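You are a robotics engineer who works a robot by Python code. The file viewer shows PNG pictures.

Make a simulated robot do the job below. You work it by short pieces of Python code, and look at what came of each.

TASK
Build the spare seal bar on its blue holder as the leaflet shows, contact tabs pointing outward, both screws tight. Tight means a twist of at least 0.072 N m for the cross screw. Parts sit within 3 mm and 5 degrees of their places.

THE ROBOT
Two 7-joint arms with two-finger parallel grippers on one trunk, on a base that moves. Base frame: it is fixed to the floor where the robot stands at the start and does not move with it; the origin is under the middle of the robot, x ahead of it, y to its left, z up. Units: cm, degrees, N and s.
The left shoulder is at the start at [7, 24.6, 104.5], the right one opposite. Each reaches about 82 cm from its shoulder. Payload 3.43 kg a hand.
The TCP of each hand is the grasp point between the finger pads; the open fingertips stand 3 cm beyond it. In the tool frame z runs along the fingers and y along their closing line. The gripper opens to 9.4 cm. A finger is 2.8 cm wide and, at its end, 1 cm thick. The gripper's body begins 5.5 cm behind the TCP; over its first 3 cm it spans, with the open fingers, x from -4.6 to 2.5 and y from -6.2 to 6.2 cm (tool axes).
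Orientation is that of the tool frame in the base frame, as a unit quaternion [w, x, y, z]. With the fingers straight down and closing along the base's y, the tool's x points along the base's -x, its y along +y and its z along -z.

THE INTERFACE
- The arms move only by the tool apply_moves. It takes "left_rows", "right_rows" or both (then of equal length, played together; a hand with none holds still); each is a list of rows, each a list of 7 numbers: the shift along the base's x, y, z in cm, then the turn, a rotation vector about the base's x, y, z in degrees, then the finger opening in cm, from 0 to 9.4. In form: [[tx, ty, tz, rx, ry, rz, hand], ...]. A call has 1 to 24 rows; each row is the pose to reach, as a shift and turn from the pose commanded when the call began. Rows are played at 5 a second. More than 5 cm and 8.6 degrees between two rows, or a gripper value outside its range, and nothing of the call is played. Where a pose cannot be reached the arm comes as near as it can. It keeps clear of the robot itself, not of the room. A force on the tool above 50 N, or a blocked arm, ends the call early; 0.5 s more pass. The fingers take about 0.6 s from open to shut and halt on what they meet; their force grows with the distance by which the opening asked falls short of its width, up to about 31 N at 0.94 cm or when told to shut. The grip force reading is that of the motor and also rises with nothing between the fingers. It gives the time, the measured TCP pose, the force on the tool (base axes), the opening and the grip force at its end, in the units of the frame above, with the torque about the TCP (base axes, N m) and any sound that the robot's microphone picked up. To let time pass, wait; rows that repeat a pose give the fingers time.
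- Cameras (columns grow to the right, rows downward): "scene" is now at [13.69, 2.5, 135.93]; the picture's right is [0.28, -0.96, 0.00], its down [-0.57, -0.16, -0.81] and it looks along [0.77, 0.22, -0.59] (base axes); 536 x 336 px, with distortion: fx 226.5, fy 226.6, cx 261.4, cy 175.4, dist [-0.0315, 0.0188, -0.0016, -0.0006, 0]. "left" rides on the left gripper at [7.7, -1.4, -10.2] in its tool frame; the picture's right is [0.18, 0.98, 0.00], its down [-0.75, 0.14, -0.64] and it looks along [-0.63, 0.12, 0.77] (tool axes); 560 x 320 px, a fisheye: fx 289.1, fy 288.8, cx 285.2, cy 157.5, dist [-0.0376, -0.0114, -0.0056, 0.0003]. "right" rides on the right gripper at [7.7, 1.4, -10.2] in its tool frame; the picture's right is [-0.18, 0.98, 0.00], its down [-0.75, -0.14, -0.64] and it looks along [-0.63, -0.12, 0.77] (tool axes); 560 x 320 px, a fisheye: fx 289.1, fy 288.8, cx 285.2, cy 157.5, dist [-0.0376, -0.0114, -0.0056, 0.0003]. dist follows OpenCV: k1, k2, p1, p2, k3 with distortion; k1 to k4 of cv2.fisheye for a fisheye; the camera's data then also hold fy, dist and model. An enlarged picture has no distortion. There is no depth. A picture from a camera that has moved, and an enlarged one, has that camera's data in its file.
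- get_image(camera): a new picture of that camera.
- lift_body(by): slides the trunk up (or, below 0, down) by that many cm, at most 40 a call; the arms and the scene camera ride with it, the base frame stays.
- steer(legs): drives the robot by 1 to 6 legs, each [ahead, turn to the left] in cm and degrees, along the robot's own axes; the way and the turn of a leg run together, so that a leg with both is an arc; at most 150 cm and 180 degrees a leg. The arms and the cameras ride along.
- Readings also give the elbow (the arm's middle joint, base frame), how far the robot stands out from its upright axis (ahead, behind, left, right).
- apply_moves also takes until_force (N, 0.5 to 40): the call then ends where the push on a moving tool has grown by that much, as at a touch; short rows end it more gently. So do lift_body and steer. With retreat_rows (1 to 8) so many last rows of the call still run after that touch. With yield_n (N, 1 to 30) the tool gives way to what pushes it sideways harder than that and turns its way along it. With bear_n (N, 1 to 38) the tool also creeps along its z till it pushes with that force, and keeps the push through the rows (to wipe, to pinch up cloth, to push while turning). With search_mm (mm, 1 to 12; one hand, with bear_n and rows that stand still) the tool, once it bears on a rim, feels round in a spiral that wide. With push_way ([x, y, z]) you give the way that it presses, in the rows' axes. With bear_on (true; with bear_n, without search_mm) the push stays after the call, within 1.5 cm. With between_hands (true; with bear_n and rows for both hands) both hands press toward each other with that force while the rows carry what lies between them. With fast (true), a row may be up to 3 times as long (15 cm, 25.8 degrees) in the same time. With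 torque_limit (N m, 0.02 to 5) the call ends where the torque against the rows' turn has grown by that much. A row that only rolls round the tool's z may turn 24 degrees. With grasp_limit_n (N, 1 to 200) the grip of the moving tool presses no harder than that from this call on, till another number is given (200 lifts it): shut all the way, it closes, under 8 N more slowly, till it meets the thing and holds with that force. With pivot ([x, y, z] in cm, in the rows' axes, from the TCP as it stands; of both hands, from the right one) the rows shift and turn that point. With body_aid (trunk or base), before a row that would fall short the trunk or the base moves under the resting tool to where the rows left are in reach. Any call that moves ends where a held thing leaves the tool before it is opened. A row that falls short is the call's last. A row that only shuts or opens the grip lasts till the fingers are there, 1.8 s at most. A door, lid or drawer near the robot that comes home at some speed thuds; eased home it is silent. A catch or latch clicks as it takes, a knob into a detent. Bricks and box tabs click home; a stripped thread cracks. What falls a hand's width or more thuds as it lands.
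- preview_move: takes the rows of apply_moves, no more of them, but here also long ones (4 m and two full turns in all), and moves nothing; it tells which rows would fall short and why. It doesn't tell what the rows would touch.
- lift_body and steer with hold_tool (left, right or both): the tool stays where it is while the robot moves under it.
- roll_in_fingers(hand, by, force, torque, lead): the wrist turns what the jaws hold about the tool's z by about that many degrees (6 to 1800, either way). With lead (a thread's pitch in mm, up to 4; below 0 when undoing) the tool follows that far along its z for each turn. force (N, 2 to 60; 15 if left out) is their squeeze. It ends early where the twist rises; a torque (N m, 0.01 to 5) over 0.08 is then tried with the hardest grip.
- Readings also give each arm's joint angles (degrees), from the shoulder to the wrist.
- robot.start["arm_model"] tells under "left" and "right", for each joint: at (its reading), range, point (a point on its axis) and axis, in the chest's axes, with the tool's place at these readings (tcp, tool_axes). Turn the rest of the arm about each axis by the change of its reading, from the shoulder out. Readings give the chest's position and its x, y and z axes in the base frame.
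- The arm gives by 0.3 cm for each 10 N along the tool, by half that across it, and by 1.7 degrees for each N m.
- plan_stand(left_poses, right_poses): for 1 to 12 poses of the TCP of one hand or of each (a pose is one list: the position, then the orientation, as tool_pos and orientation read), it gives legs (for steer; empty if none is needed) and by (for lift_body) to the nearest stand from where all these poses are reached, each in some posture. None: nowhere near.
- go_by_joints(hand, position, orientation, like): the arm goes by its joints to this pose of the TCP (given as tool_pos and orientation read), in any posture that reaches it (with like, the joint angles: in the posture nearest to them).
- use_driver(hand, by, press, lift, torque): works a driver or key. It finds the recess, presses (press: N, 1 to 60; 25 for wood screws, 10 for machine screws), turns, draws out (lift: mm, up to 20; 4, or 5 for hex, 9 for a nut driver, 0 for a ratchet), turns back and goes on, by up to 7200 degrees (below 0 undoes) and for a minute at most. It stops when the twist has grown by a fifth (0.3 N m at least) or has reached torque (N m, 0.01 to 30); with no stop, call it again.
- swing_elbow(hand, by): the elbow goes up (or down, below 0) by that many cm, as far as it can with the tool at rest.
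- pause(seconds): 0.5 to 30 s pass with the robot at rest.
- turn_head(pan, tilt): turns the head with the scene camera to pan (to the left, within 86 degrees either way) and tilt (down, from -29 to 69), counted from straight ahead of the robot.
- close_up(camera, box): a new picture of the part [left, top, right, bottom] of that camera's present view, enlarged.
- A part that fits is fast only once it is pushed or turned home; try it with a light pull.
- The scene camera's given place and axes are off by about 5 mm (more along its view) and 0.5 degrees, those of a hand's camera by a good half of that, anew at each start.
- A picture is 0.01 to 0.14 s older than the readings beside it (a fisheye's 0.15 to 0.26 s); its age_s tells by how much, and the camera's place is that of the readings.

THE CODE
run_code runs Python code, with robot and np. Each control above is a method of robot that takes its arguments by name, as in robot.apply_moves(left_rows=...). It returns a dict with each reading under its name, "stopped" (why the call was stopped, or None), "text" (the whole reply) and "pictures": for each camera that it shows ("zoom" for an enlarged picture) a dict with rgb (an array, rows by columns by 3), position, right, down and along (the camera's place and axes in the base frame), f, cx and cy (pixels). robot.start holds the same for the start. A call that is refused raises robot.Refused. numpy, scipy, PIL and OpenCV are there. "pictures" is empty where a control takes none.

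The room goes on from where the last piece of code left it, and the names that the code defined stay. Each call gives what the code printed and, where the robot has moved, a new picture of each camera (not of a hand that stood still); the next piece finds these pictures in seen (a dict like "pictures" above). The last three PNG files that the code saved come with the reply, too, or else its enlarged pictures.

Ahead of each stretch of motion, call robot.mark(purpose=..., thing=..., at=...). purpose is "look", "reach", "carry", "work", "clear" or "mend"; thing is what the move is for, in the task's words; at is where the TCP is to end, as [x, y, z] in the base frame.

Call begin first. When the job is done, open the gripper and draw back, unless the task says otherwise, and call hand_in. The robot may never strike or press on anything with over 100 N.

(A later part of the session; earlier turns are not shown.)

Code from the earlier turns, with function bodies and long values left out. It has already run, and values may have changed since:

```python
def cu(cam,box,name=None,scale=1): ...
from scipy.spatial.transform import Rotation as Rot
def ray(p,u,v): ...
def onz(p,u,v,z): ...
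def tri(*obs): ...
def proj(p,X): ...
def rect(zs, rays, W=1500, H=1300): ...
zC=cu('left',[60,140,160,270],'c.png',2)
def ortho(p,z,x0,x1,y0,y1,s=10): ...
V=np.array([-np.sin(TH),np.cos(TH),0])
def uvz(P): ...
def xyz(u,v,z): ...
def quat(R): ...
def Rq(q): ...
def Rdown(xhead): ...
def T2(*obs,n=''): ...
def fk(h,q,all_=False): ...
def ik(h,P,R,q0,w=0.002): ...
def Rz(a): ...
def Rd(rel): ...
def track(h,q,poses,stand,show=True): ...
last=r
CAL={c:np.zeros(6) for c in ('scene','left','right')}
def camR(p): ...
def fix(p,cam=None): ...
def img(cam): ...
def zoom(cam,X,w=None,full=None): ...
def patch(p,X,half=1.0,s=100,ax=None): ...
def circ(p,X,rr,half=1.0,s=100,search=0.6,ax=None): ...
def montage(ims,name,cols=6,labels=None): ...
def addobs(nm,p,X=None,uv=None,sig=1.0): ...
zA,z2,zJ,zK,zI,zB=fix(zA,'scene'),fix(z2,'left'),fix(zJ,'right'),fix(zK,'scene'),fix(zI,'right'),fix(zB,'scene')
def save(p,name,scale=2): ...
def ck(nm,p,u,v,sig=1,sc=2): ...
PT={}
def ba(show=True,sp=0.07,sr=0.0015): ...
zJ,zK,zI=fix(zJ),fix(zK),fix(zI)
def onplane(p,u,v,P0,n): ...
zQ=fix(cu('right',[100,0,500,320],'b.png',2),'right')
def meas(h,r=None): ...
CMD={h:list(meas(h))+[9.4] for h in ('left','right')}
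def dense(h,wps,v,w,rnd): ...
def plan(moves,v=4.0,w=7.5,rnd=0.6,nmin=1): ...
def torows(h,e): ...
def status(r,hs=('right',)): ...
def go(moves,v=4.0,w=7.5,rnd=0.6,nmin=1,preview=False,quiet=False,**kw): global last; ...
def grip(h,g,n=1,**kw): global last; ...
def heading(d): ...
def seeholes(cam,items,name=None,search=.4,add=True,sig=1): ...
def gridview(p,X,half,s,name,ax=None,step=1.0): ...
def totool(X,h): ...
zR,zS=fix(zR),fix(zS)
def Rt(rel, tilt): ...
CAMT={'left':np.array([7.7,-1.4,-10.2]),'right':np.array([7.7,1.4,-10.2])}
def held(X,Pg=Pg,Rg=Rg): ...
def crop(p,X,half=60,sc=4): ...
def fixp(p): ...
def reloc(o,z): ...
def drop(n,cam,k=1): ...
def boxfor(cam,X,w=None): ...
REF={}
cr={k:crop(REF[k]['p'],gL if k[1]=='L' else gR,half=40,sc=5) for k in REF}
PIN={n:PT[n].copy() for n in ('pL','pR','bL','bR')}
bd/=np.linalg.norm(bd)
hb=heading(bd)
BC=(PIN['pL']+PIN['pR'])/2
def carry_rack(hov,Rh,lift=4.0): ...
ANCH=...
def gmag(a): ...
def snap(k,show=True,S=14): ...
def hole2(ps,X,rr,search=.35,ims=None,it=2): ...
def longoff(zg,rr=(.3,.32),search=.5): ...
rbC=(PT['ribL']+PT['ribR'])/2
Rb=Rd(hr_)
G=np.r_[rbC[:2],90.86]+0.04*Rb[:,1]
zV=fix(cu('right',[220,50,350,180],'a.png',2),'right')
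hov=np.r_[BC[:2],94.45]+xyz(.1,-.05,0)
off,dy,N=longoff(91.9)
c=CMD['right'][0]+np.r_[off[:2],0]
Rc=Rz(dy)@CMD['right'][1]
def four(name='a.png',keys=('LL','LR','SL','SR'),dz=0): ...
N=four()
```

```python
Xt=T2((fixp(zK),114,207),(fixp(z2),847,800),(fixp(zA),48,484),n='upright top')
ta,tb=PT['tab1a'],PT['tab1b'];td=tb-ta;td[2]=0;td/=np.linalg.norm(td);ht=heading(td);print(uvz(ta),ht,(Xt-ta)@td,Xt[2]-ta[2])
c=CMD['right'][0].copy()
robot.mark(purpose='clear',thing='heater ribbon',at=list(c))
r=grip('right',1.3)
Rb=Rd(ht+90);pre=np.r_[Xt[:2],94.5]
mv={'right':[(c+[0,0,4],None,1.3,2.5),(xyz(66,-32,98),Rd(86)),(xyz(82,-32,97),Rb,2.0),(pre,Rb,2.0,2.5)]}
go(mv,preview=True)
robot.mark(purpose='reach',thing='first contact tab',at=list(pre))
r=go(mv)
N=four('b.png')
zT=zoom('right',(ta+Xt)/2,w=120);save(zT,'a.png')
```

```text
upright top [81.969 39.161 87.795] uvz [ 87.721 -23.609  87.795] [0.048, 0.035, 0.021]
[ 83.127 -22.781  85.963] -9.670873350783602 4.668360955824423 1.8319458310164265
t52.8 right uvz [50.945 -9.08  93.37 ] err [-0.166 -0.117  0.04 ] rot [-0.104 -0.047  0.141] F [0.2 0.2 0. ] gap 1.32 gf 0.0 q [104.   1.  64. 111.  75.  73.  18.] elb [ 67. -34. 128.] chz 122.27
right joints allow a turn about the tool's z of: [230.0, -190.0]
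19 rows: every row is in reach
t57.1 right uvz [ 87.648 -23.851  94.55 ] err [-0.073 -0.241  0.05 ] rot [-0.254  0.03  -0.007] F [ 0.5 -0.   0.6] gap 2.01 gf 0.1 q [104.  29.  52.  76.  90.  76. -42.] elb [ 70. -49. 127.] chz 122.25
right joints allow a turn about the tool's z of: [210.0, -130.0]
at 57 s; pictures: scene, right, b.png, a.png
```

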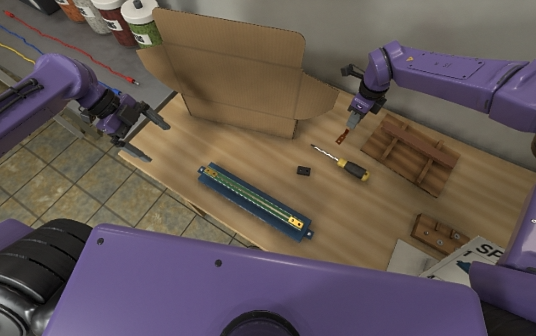

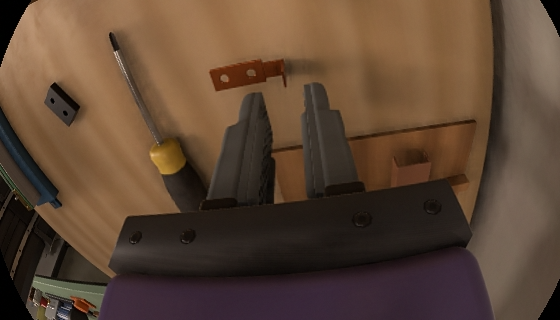

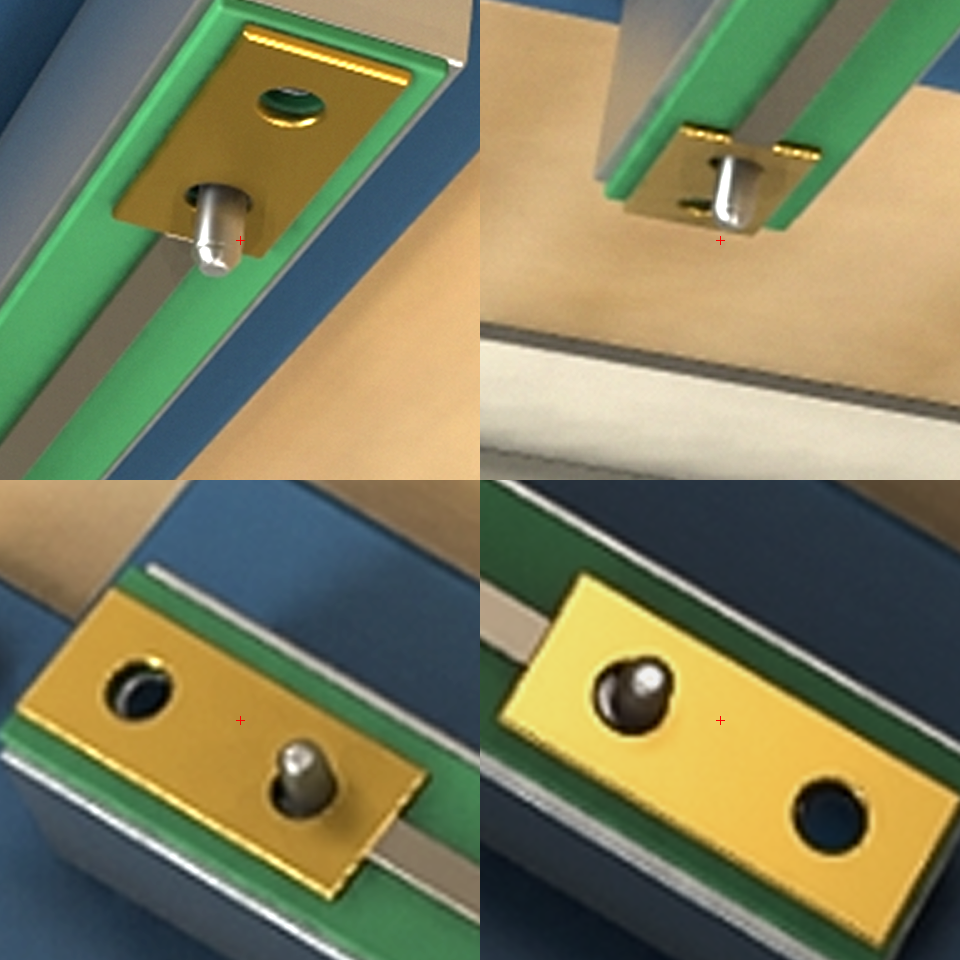

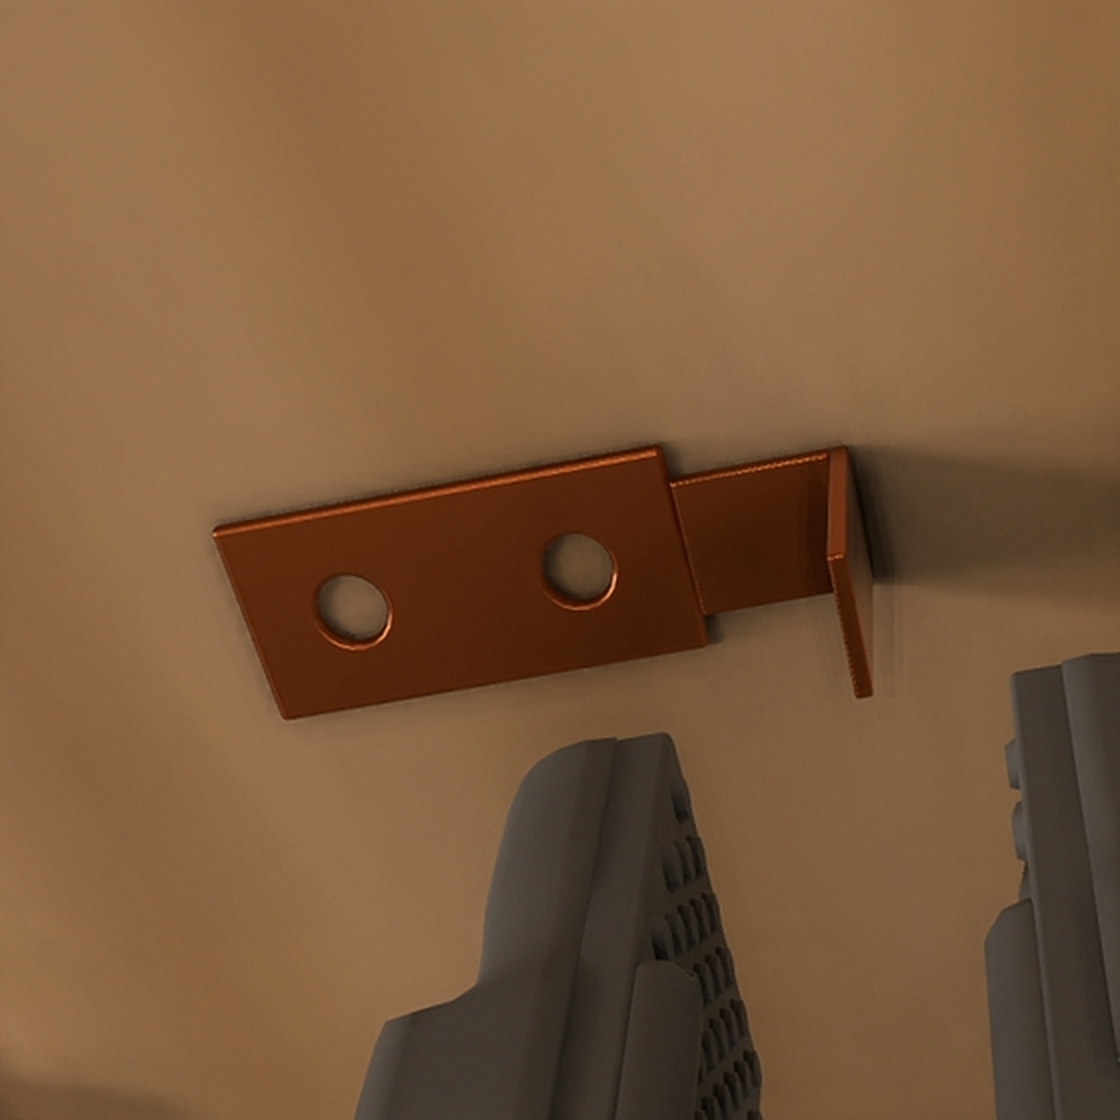

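```python
P,R=meas('right')
for nm in ('tab1a','tab1b'):
    Xc,rr_,_=circ(zT,PT[nm],(.3,.33),half=1,search=.5);addobs(nm,zT,Xc);print(nm,uvz(Xc-PT[nm]),rr_)
seeholes('scene',[('tab1a',(.3,.32)),('tab1b',(.3,.32))],search=.2)
ba(['tab1a','tab1b','pL','pR'])
def toolcam(p,h='right',r=None):
    # picture with its camera given in the tool frame (free of reading noise)
    P,R=meas(h,r);q=fix(p,h);o=dict(q);o.pop('raw')
    o.update(position=R.T@(q['position']-P)+TOFF[h],right=R.T@q['right'],down=R.T@q['down'],along=R.T@q['along']);return o
TOFF={'right':np.zeros(3),'left':np.zeros(3)}
tc=toolcam(zT);print(tc['position'],tc['along'])
a=onz(tc,667/2,733/2,3.0);b=onz(tc,1016/2,674/2,3.0);print('tips',a,b,(a+b)/2)
zz=P[2]-PT['tab1a'][2];print('depth',zz)
for nm,u,v,dz in [('a',353,611,0),('b',580,571,0),('up near top',837,557,-1.83),('up far top',864,696,-1.83),('up near foot',839,448,0.1),('c1',215,533,0),('c2',285,718,0),('c3',660,451,0),('c4',706,644,0)]:
    print(nm,onz(tc,u/2,v/2,zz+dz))
```

```text
tab1a [0.075 0.095 0.   ] 0.31
tab1b [0.045 0.085 0.   ] 0.31
tab1a scene [ 83.152 -22.846  85.963] d [ 0.025 -0.065  0.   ] r 0.3
tab1b scene [ 85.131 -23.183  85.927] d [ 0.025 -0.065  0.   ] r 0.3
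scene [0.086 0.034 0.736] [ 0.188  0.078 -0.112] +- [0.126 0.119 0.105] [0.144 0.171 0.181]
left [ 0.027  0.09  -0.047] [-0.079 -0.113  0.158] +- [0.142 0.126 0.146] [0.125 0.149 0.165]
right [-0.119 -0.192 -0.193] [ 0.02  -0.012  0.007] +- [0.119 0.117 0.104] [0.086 0.113 0.156]
rms 0.3454986537668113 [('hpR', 'right', np.float64(1.2)), ('hsR', 'left', np.float64(1.0)), ('hpR', 'left', np.float64(0.9)), ('wbB', 'scene', np.float64(0.8))]
pL [51.281  3.934 91.153] +- [0.09  0.101 0.147]
pR [ 50.862 -21.901  91.128] +- [0.08  0.087 0.175]
tab1a [ 83.183 -22.772  85.913] +- [0.074 0.078 0.176]
tab1b [ 85.145 -23.109  85.902] +- [0.076 0.078 0.179]
[  7.858   1.329 -10.171] [-0.632 -0.12   0.766]
tips [ 1.5   -1.129  3.   ] [1.5   1.072 3.   ] [ 1.5   -0.028  3.   ]
depth 8.636507963268144
a [ 0.383 -4.573  8.637]
b [ 0.378 -2.555  8.637]
up near top [ 0.86  -0.214  6.807]
up far top [-0.306 -0.219  6.807]
up near foot [ 0.979 -0.198  8.737]
c1 [ 1.255 -5.495  8.637]
c2 [-0.469 -5.49   8.637]
c3 [ 1.256 -1.642  8.637]
c4 [-0.459 -1.648  8.637]
at 57 s; pictures: 295_zoom.png, 296_zoom.png
```

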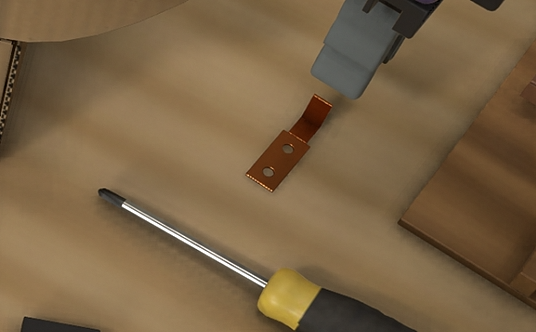

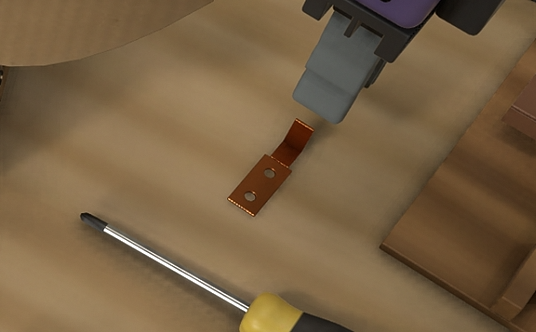

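```python
def nominal(h):
    s=1 if h=='right' else -1
    R=np.array([[-0.184*s,0.983,0],[-0.754,-0.141*s,-0.6415],[-0.6305,-0.118*s,0.767]]).T;u,_,vt=np.linalg.svd(R);return CAMT[h].copy(),u@vt
def toolcam(p,h='right'):
    o,R=nominal(h);R=R@Rot.from_rotvec(TROT[h]).as_matrix();q={k:v for k,v in p.items() if k!='raw'}
    q.update(position=o+TOFF[h],right=R[:,0],down=R[:,1],along=R[:,2]);return q
TROT={h:CAL[h][:3].copy() for h in ('left','right')}
for p,g,l,r_ in [(zQ,9.39,(317,449),(663,389)),(zR,4.22,(430,398),(637,359)),(zT,2.01,(667,733),(1016,674)),(zV,0.41,(489,375),(585,358))]:
    tc=toolcam(p);a=onz(tc,l[0]/2,l[1]/2,3);b=onz(tc,r_[0]/2,r_[1]/2,3);print(g,a,b,'mid',(a+b)[1]/2,'extra',b[1]-a[1]-g)
```

```text
9.39 [ 1.278 -4.759  3.   ] [1.311 4.779 3.   ] mid 0.009894046605877449 extra 0.1475443774913181
4.22 [ 1.283 -2.154  3.   ] [1.366 2.226 3.   ] mid 0.03594888944044805 extra 0.15979223133238474
2.01 [ 1.33  -1.081  3.   ] [1.327 1.125 3.   ] mid 0.022064138495912267 extra 0.1961509074214831
0.41 [ 1.327 -0.31   3.   ] [1.332 0.297 3.   ] mid -0.006438559644369568 extra 0.19631439474298057
at 57 s; pictures: none, as the robot has not moved
```

```python
TOFF['right']=np.array([0,-0.02,0])
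tc=toolcam(zT);zz=8.5
a=onz(tc,353/2,611/2,zz);b=onz(tc,580/2,571/2,zz);up=(onz(tc,837/2,557/2,zz-1.83)+onz(tc,864/2,696/2,zz-1.83))/2;print(a,b,up)
Pc,Rc,_=CMD['right']
G=Pc+Rc@np.array([up[0],up[1],zz-3-.55])
robot.mark(purpose='reach',thing='first contact tab',at=list(G))
r=go({'right':[(G+[0,0,2],None,1.3,1.5),(G,None,1.0,1.0)]})
r=grip('right',0,grasp_limit_n=15)
b_=[185,40,325,180]
zT=fix(cu('right',b_,'a.png',2),'right')
```

```text
[ 0.275 -4.511  8.5  ] [ 0.268 -2.505  8.5  ] [ 0.168 -0.177  6.67 ]
t58.7 right uvz [ 87.457 -23.489  89.46 ] err [-0.118 -0.075 -0.09 ] rot [0.216 0.078 0.093] F [-0.2 -0.1 -0.6] gap 1.11 gf 0.0 q [ 98.  27.  52.  72.  90.  71. -41.] elb [ 70. -48. 124.] chz 122.25
right joints allow a turn about the tool's z of: [210.0, -130.0]
t59.5 right uvz [ 87.469 -23.552  89.4  ] err [-0.106 -0.138 -0.15 ] rot [0.216 0.078 0.093] F [-0.7 -0.5  0.3] gap 0.11 gf 14.5 q [ 98.  27.  52.  72.  90.  71. -41.] elb [ 70. -48. 124.] chz 122.25
right joints allow a turn about the tool's z of: [210.0, -130.0]
at 60 s; pictures: scene, right, a.png
```

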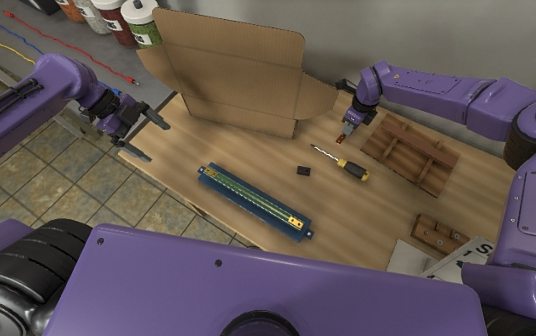

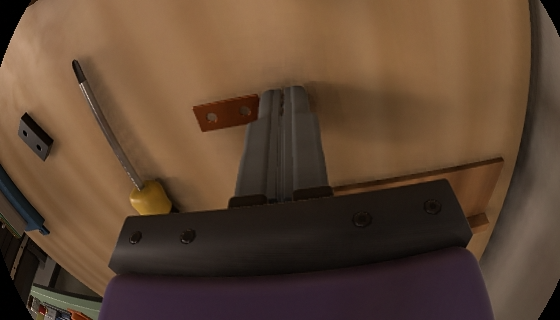

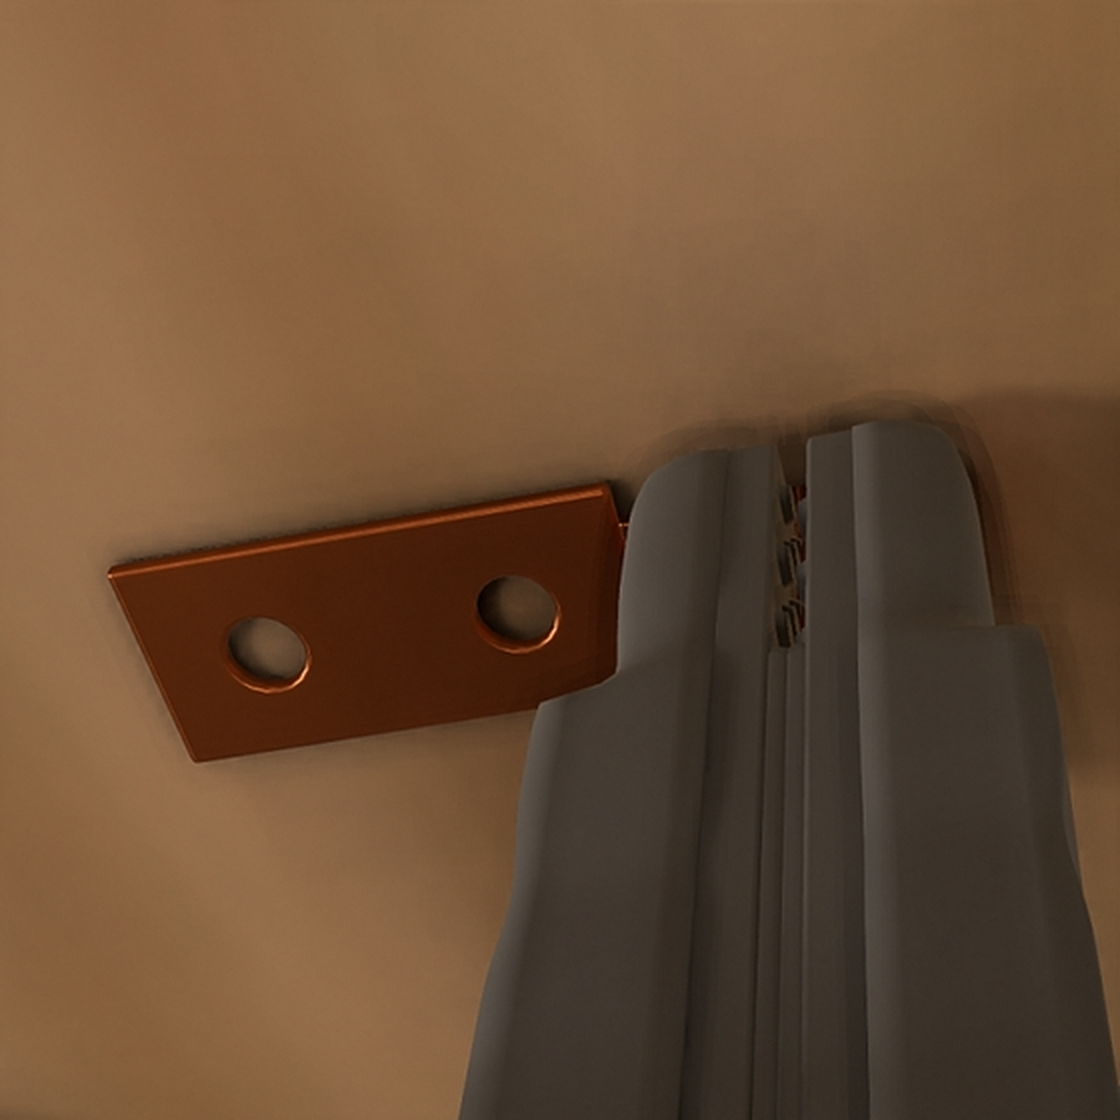

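```python
EX,EY=np.array([1.,0,0]),np.array([0,1.,0])
def inhand(p,ga,gb,rr=(.3,.33),L=2.0,search=.35,name=None):
    tc=toolcam(p);ga=np.array(ga,float);gb=np.array(gb,float)
    for it in range(2):
        a,ra,va=circ(tc,ga,rr,half=rr[1]+search+.15,search=search,ax=(EY,-EX));b,rb,vb=circ(tc,gb,rr,half=rr[1]+search+.15,search=search,ax=(EY,-EX))
        o=tc['position'];s=L/np.linalg.norm(a-b);ga=o+(a-o)*s;gb=o+(b-o)*s
    print('in hand',ga,gb,ra,rb)
    if name: montage([va,vb],name)
    return ga,gb
ha,hb_=inhand(zT,[0,-4.33,3.5],[0,-2.33,3.5])
def place_pose(ha,hb_,pin,outdir,zplate):
    d=hb_-ha;ang=np.degrees(np.arctan2(d[1],d[0]))   # heading in tool axes (z down)
    R=Rd(heading(outdir)+ang);return np.r_[pin[:2],zplate]-R@ha,R
hov,Rh=place_pose(ha,hb_,PIN['pL'],bd,91.75);print(uvz(hov),heading(Rh[:,0]),heading(Rh@(hb_-ha)))
c=CMD['right'][0].copy()
mv={'right':[(c+[0,0,4],None,None,2),(xyz(82,-33,98),Rd(108)),(xyz(68,-32,99),Rd(140)),(xyz(58,-14,99),Rd(170)),(hov+xyz(.6,-2,2.2),Rh),(hov,Rh,None,1.8)]}
go(mv,preview=True)
```

```text
in hand [ 0.128 -4.361  3.432] [ 0.138 -2.361  3.432] 0.31 0.3
[51.499  8.289 95.182] 178.76839588949724 89.05344716708103
25 rows: right hand would fall short: row 24 (row 24: the arm would meet the robot's body; short by 0.5 cm and 0.0 degrees; the last pose is in reach with the trunk moved by -5.0 cm; with body_aid the robot looks for a place from which the rows are in reach)
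at 60 s; pictures: scene
```

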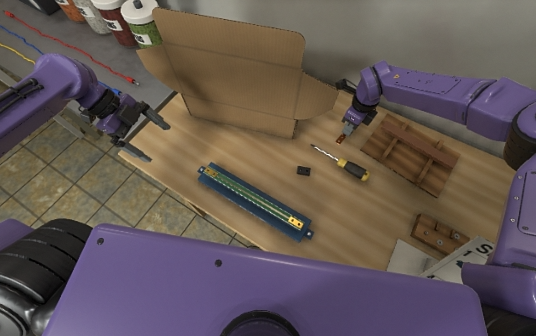

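```python
low=hov-[0,0,1.4]
base=mv['right']+[(low,Rh)]
print('low');go({'right':base},preview=True)
print('left away');go({'right':base,'left':[(CMD['left'][0]+xyz(0,5,1),None)]},preview=True)
print('v-3');go({'right':base[:-3]+[(low-3*V,Rh)]},preview=True)
q=track('right',last['right_joint angles'],[('a',(68,-32,99),Rd(140)),('low',uvz(low),Rh)],(25.5,-27,122.3,21.6))
```

```text
low
25 rows: right hand would fall short: row 23, 24 (row 23: the arm would meet the robot's body; short by 0.9 cm and 0.0 degrees; the last pose is in reach with the trunk moved by -10.0 cm; with body_aid the robot looks for a place from which the rows are in reach)
left away
25 rows: right hand would fall short: row 23, 24 (row 23: the arm would meet the robot's body; short by 0.9 cm and 0.0 degrees; the last pose is in reach with the trunk moved by -10.0 cm; with body_aid the robot looks for a place from which the rows are in reach)
v-3
23 rows: every row is in reach
a [130.  53.  40. 132.  76.  75. -73.] err 0.00 elbow [ 64. -62. 133.]
low [  73.  -23.   90.   62.   39.  106. -106.] err 0.69 elbow [ 59. -25. 115.]
at 60 s; pictures: scene
```

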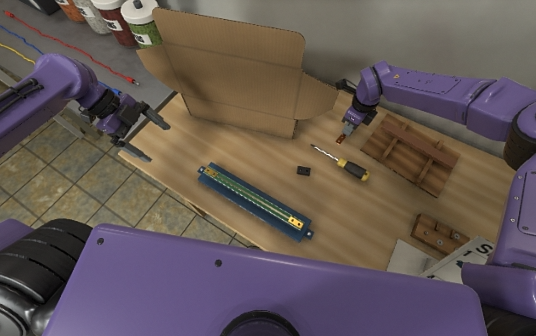

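```python
def resync(hs=('left','right')):
    for h in hs: CMD[h][0],CMD[h][1]=meas(h)
def base_uv(r=None): r=r or last;x,y,hd=r['robot x, y, heading'];return uvz([x,y,0])[:2].round(1),round(hd-40.6,1)
robot.mark(purpose='carry',thing='first contact tab to the left pin',at=list(hov))
r=go({'right':[(c+[0,0,4],None,None,2),(xyz(82,-33,98),Rd(108)),(xyz(68,-33,99),Rd(140))]})
last=robot.steer(legs=[[0,7]],hold_tool='left');status(last,['left']);resync();print(base_uv(),uvz(CMD['right'][0]))
mv={'right':[(xyz(58,-12,99),Rd(170)),(hov+xyz(.6,-2,2.2),Rh),(hov,Rh,None,1.8)]}
go({'right':mv['right']+[(low,Rh)]},preview=True)
```

```text
t62.4 right uvz [ 67.882 -33.052  98.92 ] err [-0.118 -0.052 -0.08 ] rot [-0.061 -0.249 -0.142] F [-0.2 -0.6  0.4] gap 0.11 gf 14.1 q [130.  58.  39. 133.  74.  77. -75.] elb [ 63. -63. 132.] chz 122.25
right joints allow a turn about the tool's z of: [250.0, -100.0]
t64.6 left uvz [ 48.172  19.954 100.98 ] err [ 0.161  0.106 -0.037] rot [-0.154 -0.506 -0.084] F [-0.2 -0.7 -0.1] gap 9.38 gf 0.0 q [134.  75.  33. 110. -30. -82. -64.] elb [ 14.  26. 126.] chz 122.25
(array([ 25.1, -26.9]), 28.5) [ 68.483 -28.063  99.01 ]
14 rows: every row is in reach
at 65 s; pictures: scene, right
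```

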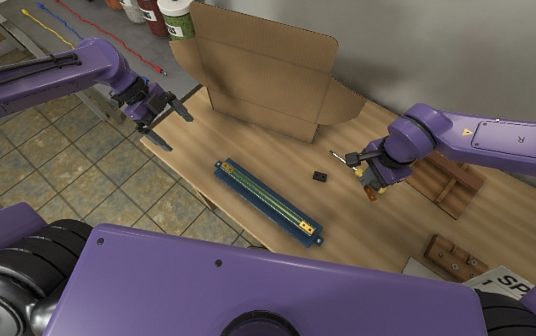

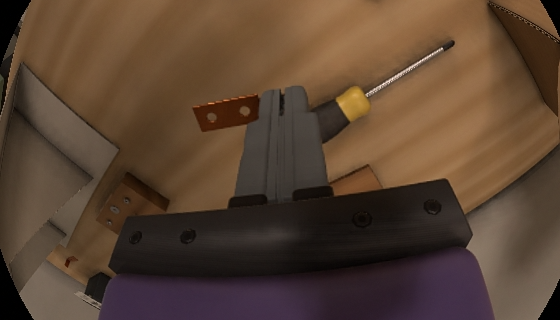

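```python
zY=fix(cu('right',[45,235,125,315],'a.png',2),'right')
def reref(keys):
    ims=[]
    for k in keys:
        cam='scene' if k[0]=='S' else 'left';X=PIN['pL']+(1.5*bd if cam=='left' else bd) if k[1]=='L' else PIN['pR']-(0 if cam=='left' else bd)
        b=boxfor(cam,X);p=fix(cu(cam,b),cam);REF[k]=dict(cam=cam,box=b,p=p);c=crop(p,PIN['p'+k[1]],half=40,sc=5);cr[k]=c;ims.append(c[0])
    montage(ims,'b.png',4,keys)
ANC3={k:[onz(REF[k]['p'],u,v,z) for (u,v),z in zip(ANCH[k],zs)] for k,zs in [('LL',[87.7]*4),('LR',[87.7]*2),('SL',[87.6,86.4,86.4]),('SR',[86.6,87.6,87.7,86.4])]}
reref(['SL','LL','SR','LR'])
```

```text
at 65 s; pictures: a.png, b.png
```

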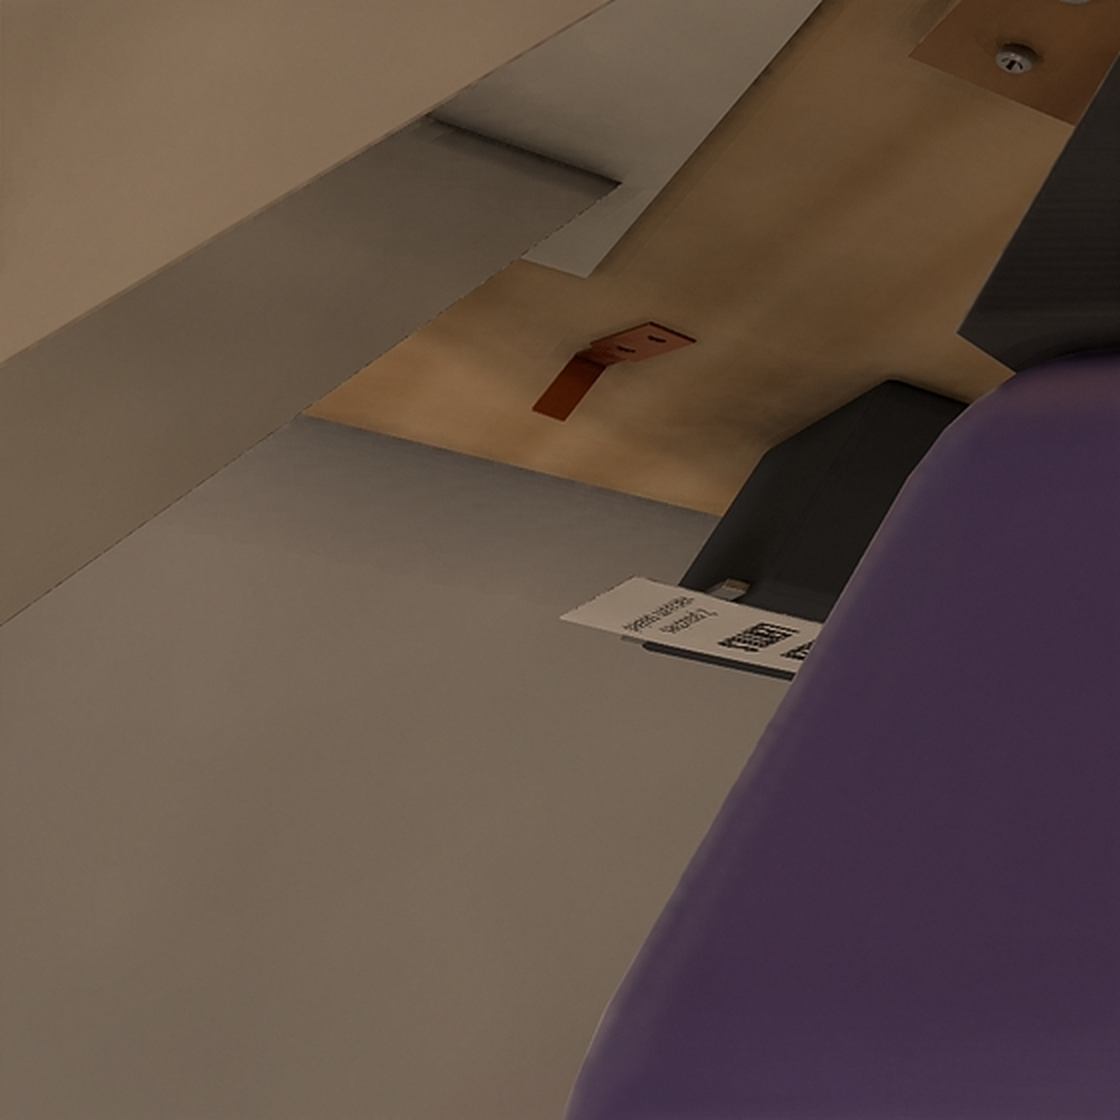

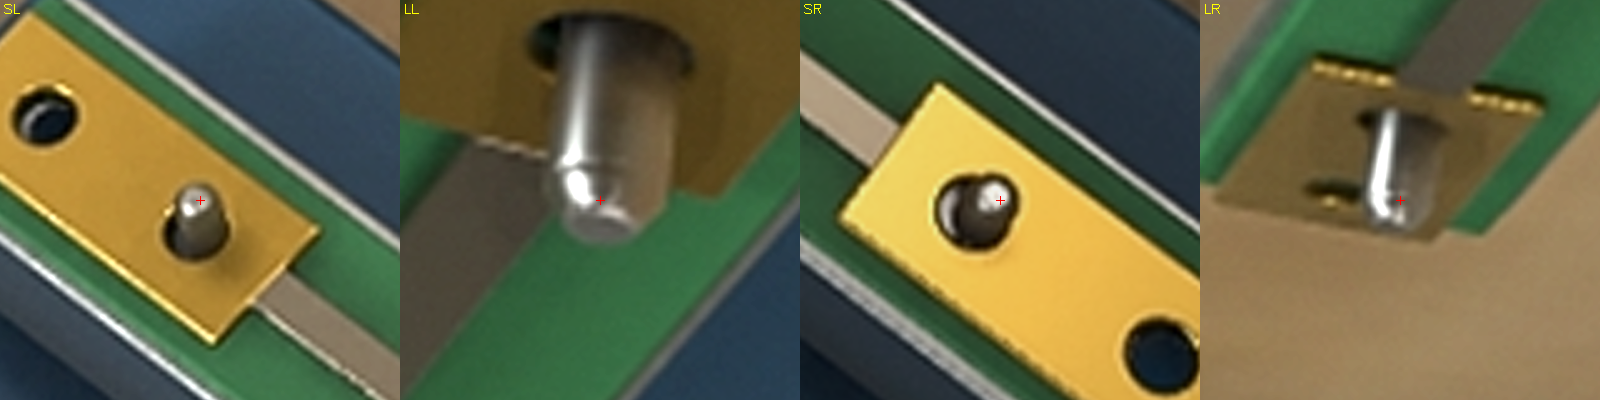

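```python
def setref(k,c):
    p=REF[k]['p'];d=np.array(cr[k][1](*c))-proj(p,PIN['p'+k[1]]);REF[k]['p']=dict(p,cx=p['cx']+d[0],cy=p['cy']+d[1])
    H,W=p['rgb'].shape[:2];ANCH[k]=[(int(u),int(v)) for u,v in proj(REF[k]['p'],ANC3[k]) if 8<u<W-8 and 8<v<H-8];print(k,d,ANCH[k])
for k,c_ in [('SL',(196,198)),('LL',(201,229)),('SR',(194,195)),('LR',(194,225))]: setref(k,c_)
for nm,u,v,z in [('tab2 a',656,339,86.0),('tab2 b',626,350,86.0),('tab2 top',549,415,87.85),('plate corner',586,277,86.1),('stand front',890,380,85.9),('stand left',770,447,85.9),('table edge',305,415,85.9),('table edge',720,517,85.9)]:
    print(nm,uvz(onz(zY,u/2,v/2,z)))
zC=fix(zC,'left');T2((zY,656,339),(zC,265,509),n='tab2a');T2((zY,636,577),(zC,246,704),n='label corner');T2((zY,560,617),(zC,131,746),n='label corner2');T2((zY,644,649),(zC,187,790),n='stand top');T2((zY,890,380),(zC,476,583),n='stand front')
robot.mark(purpose='carry',thing='first contact tab to the left pin',at=list(hov))
r=go(mv)
zT=fix(cu('right',b_,'a.png',2),'right')
N={k:snap(k) for k in ('LL','SL')}
montage([crop(N['LL'],PIN['pL']+bd,120,2)[0],crop(N['SL'],PIN['pL']+bd,60,4)[0]],'b.png')
```

```text
SL [-0.7 -0.3] [(186, 210), (187, 171), (216, 138)]
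LL [0.3 5.9] [(268, 87), (527, 115), (168, 32), (392, 126)]
SR [-1.1 -0.9] [(336, 250), (272, 292), (355, 168), (365, 241)]
LR [-1.1  5.1] [(200, 200), (212, 158)]
tab2 a [ 65.058 -96.054  86.   ]
tab2 b [ 64.516 -98.044  86.   ]
tab2 top [  63.854 -100.939   87.85 ]
plate corner [ 61.878 -91.872  86.1  ]
stand front [ 72.703 -93.521  85.9  ]
stand left [  71.538 -104.815   85.9  ]
table edge [  56.775 -115.859   85.9  ]
table edge [  72.603 -116.059   85.9  ]
tab2a [111.853 -30.521  86.035] uvz [ 65.064 -95.965  86.035] [0.011, 0.011]
label corner [114.345 -27.144  93.399] uvz [ 69.154 -95.023  93.399] [0.002, 0.002]
label corner2 [118.555 -33.154  93.441] uvz [  68.44  -102.325   93.441] [0.03, 0.03]
stand top [122.195 -32.527  93.453] uvz [  71.611 -104.218   93.453] [0.088, 0.088]
stand front [116.165 -23.768  85.868] uvz [ 72.733 -93.644  85.868] [0.015, 0.015]
t67.7 right uvz [51.241  8.276 95.12 ] err [-0.258 -0.013 -0.062] rot [0.    0.    0.001] F [0.1 0.3 0. ] gap 0.11 gf 14.4 q [100. -19.  65.  70.  88.  80. -90.] elb [ 61. -22. 126.] chz 122.34
right joints allow a turn about the tool's z of: [260.0, -80.0]
LL flow [-5.1 -0.8] 3
SL flow [0.07 0.18] 2
at 68 s; pictures: scene, right, a.png, b.png
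```

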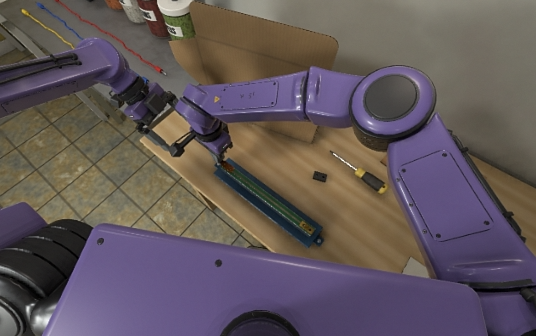

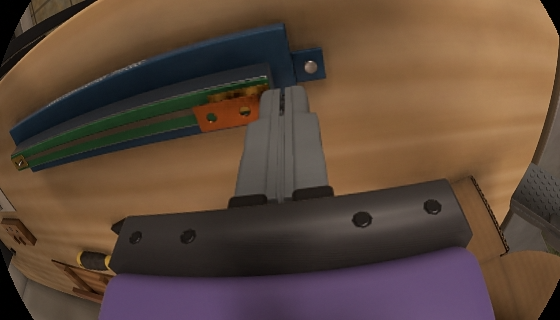

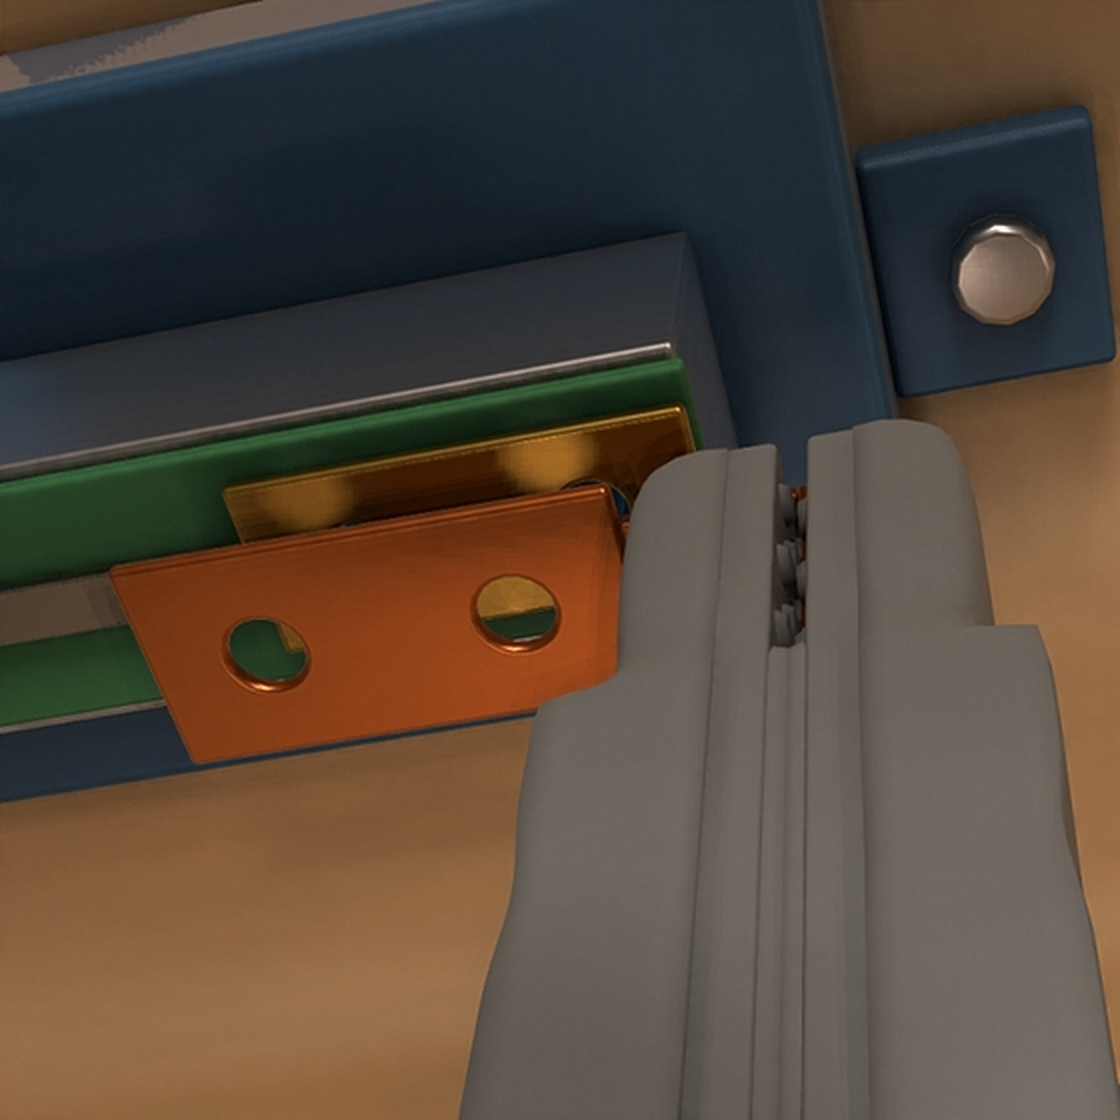

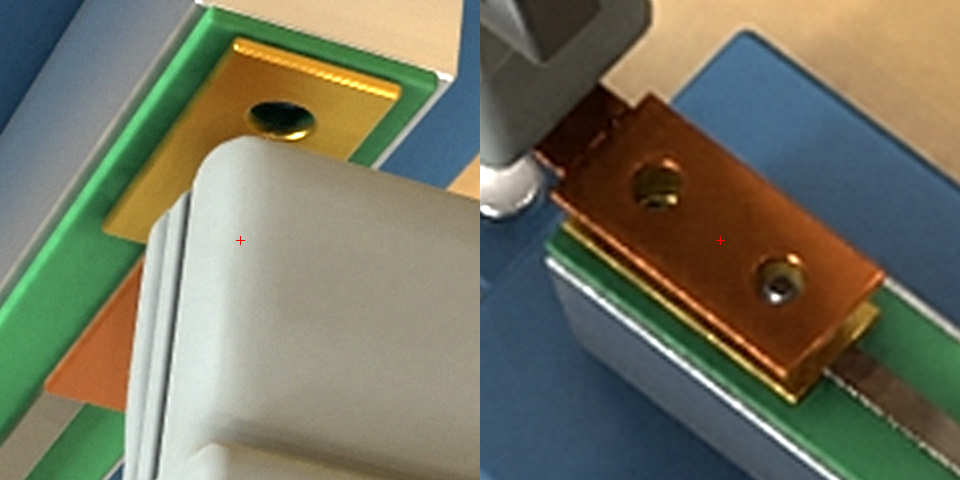

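```python
fL=crop(N['LL'],PIN['pL']+bd,120,2)[1];fS=crop(N['SL'],PIN['pL']+bd,60,4)[1]
Xc,e=tri((N['LL'],*fL(44,387)),(N['SL'],*fS(786-480,374)));print('tab corner',uvz(Xc),e)
Xr,e=tri((N['LL'],*fL(104,231)),(N['SL'],*fS(796-480,400)));print('ribbon corner',uvz(Xr),e)
Xr2,e=tri((N['LL'],*fL(234,48)),(N['SL'],*fS(564-480,224)));print('ribbon corner2',uvz(Xr2),e)
ims=[];a,_=hole2([N['SL']],np.r_[PIN['pL'][:2],Xc[2]],(.3,.32),.3,ims);b,_=hole2([N['SL']],a+2*bd,(.3,.32),.2,ims)
print('scene: off a',uvz(PIN['pL']-a),'off b',uvz(PIN['bL']-b))
ha,hb_=inhand(zT,ha,hb_,search=.15)
tc=toolcam(zT);zr=ha[2]+1.35
c1=onz(tc,224/2,490/2,zr);c2=onz(tc,681/2,409/2,zr);print(c1,c2,np.linalg.norm(c1-c2),np.linalg.norm(Xr-Xr2))
t1=onz(tc,110/2,572/2,ha[2]);t2=onz(tc,606/2,491/2,ha[2]);print(t1,t2,np.linalg.norm(t1-t2))
Rc=CMD['right'][1];O=(Xr+Xr2)/2-Rc@((c1+c2)/2)
print('hand cam: off a',uvz(PIN['pL']-(O+Rc@ha)),'off b',uvz(PIN['bL']-(O+Rc@hb_)),'yaw',np.degrees(np.arctan2(*(c2-c1)[:2]))-np.degrees(np.arctan2(*(t2-t1)[:2])))
montage(ims,'a.png')
```

```text
tab corner [50.169  2.752 92.054] [0.022, 0.022]
ribbon corner [50.445  3.098 90.427] [0.001, 0.001]
ribbon corner2 [50.491  6.888 90.425] [0.007, 0.007]
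scene: off a [ 0.22   0.28  -0.905] off b [ 0.192  0.304 -1.971]
in hand [-0.007 -4.428  3.639] [-0.007 -2.428  3.639] 0.33 0.33
[ 0.78  -4.798  4.989] [ 0.795 -1.017  4.989] 3.780843872517381 3.790361653907978
[ 0.903 -5.345  3.639] [ 0.879 -1.49   3.639] 3.8555339095924546
hand cam: off a [ 0.047  0.475 -0.626] off b [ 0.019  0.46  -1.693] yaw 0.5783640388541869
at 68 s; pictures: a.png
```

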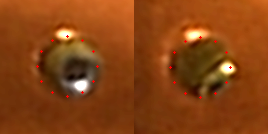

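```python
ha=np.array([0.128,-4.361,3.432]);hb_=np.array([0.138,-2.361,3.432])
c0,R0,_=CMD['right'];Rc=Rz(.4)@R0;c=c0+R0@ha-Rc@ha+xyz(.21,.33,0)
robot.mark(purpose='carry',thing='first contact tab onto the left pin',at=list(c-[0,0,1.42]))
r=go({'right':[(c-[0,0,.45],Rc,None,0.25),(c-[0,0,1.42],Rc,None,0.2)]},until_force=2.5)
zT=fix(cu('right',[185,70,285,170],'a.png',2),'right')
N={k:snap(k) for k in ('LL','SL')}
montage([crop(N['LL'],PIN['pL']+bd,120,2)[0],crop(N['SL'],PIN['pL']+bd,60,4)[0]],'b.png')
```

```text
t69.9 right uvz [51.486  8.5   94.36 ] err [-0.192 -0.12   0.598] rot [0.041 0.107 0.11 ] F [ 0.9  0.  -1.2] gap 0.11 gf 14.4 q [ 99. -20.  65.  68.  87.  80. -91.] elb [ 60. -22. 125.] chz 122.34
STOPPED: stopped in row 9 (right hand): the force on the tool changed by as much as was asked; the commanded pose now lies on the row's line, as far along as the tool got
right joints allow a turn about the tool's z of: [260.0, -80.0] | stopped in row 9 (right hand): the force on the tool changed by as much as was asked; the commanded pose now lies on the row's line, as far along as the tool got
LL flow [-3.97 -1.94] 3
SL flow [-0.28 -0.19] 2
at 70 s; pictures: scene, right, a.png, b.png
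```

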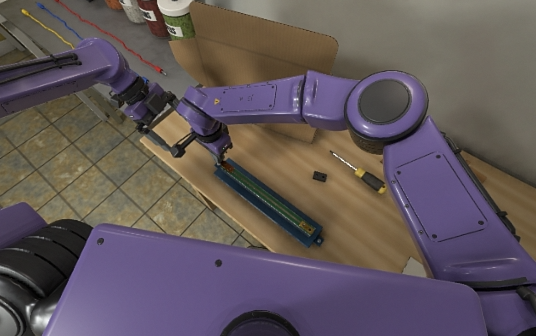

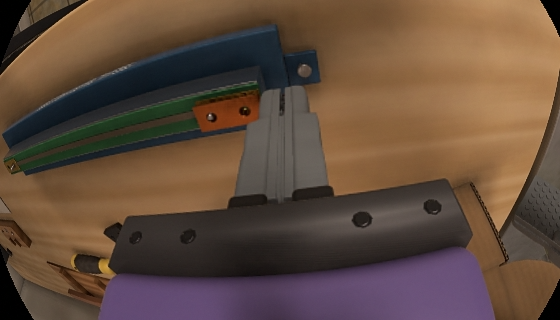

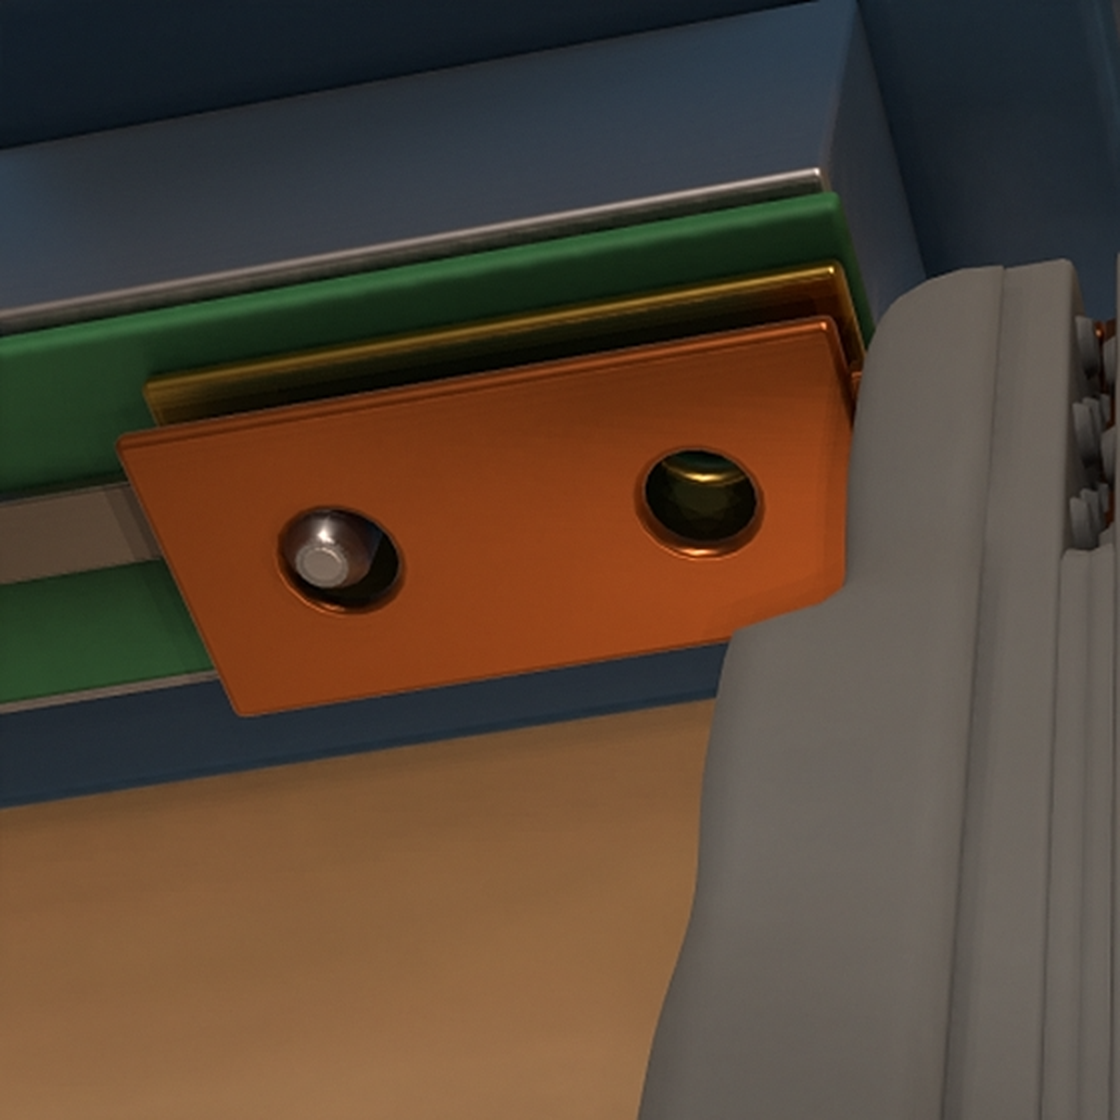

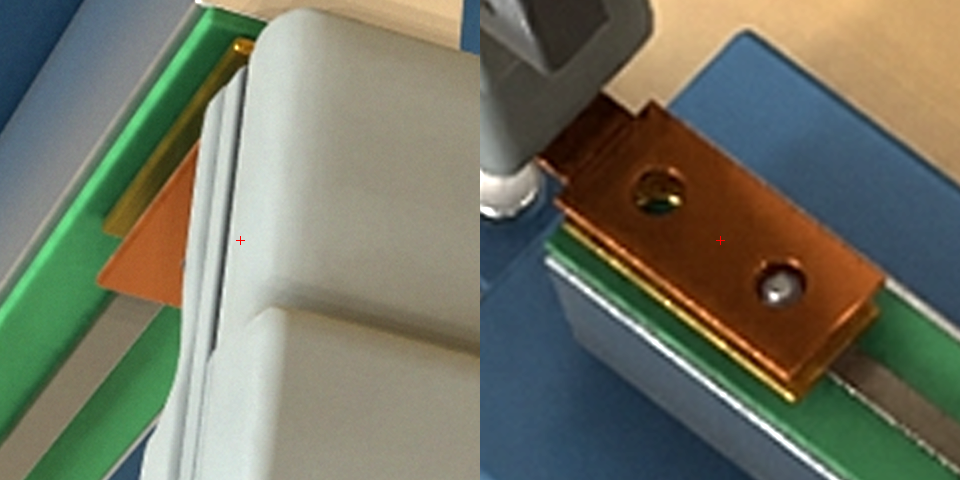

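```python
c=CMD['right'][0]+xyz(-.085,-.045,0)
r=go({'right':[(c,None,None,0.1),(c-[0,0,.45],None,None,0.15)]},until_force=3.5)
zT=fix(cu('right',[185,70,285,170],'a.png',2),'right')
N={k:snap(k) for k in ('LL','SL')}
montage([crop(N['LL'],PIN['pL']+bd,120,2)[0],crop(N['SL'],PIN['pL']+bd,60,4)[0]],'b.png')
```

```text
t71.3 right uvz [51.545  8.477 93.85 ] err [ 0.144  0.021 -0.06 ] rot [0.041 0.107 0.11 ] F [-0.2 -0.6  0.1] gap 0.11 gf 14.5 q [ 99. -20.  64.  68.  87.  79. -90.] elb [ 60. -22. 125.] chz 122.34
right joints allow a turn about the tool's z of: [260.0, -80.0]
LL flow [-3.37 -2.11] 4
SL flow [-0.27 -0.19] 2
at 71 s; pictures: scene, right, a.png, b.png
```

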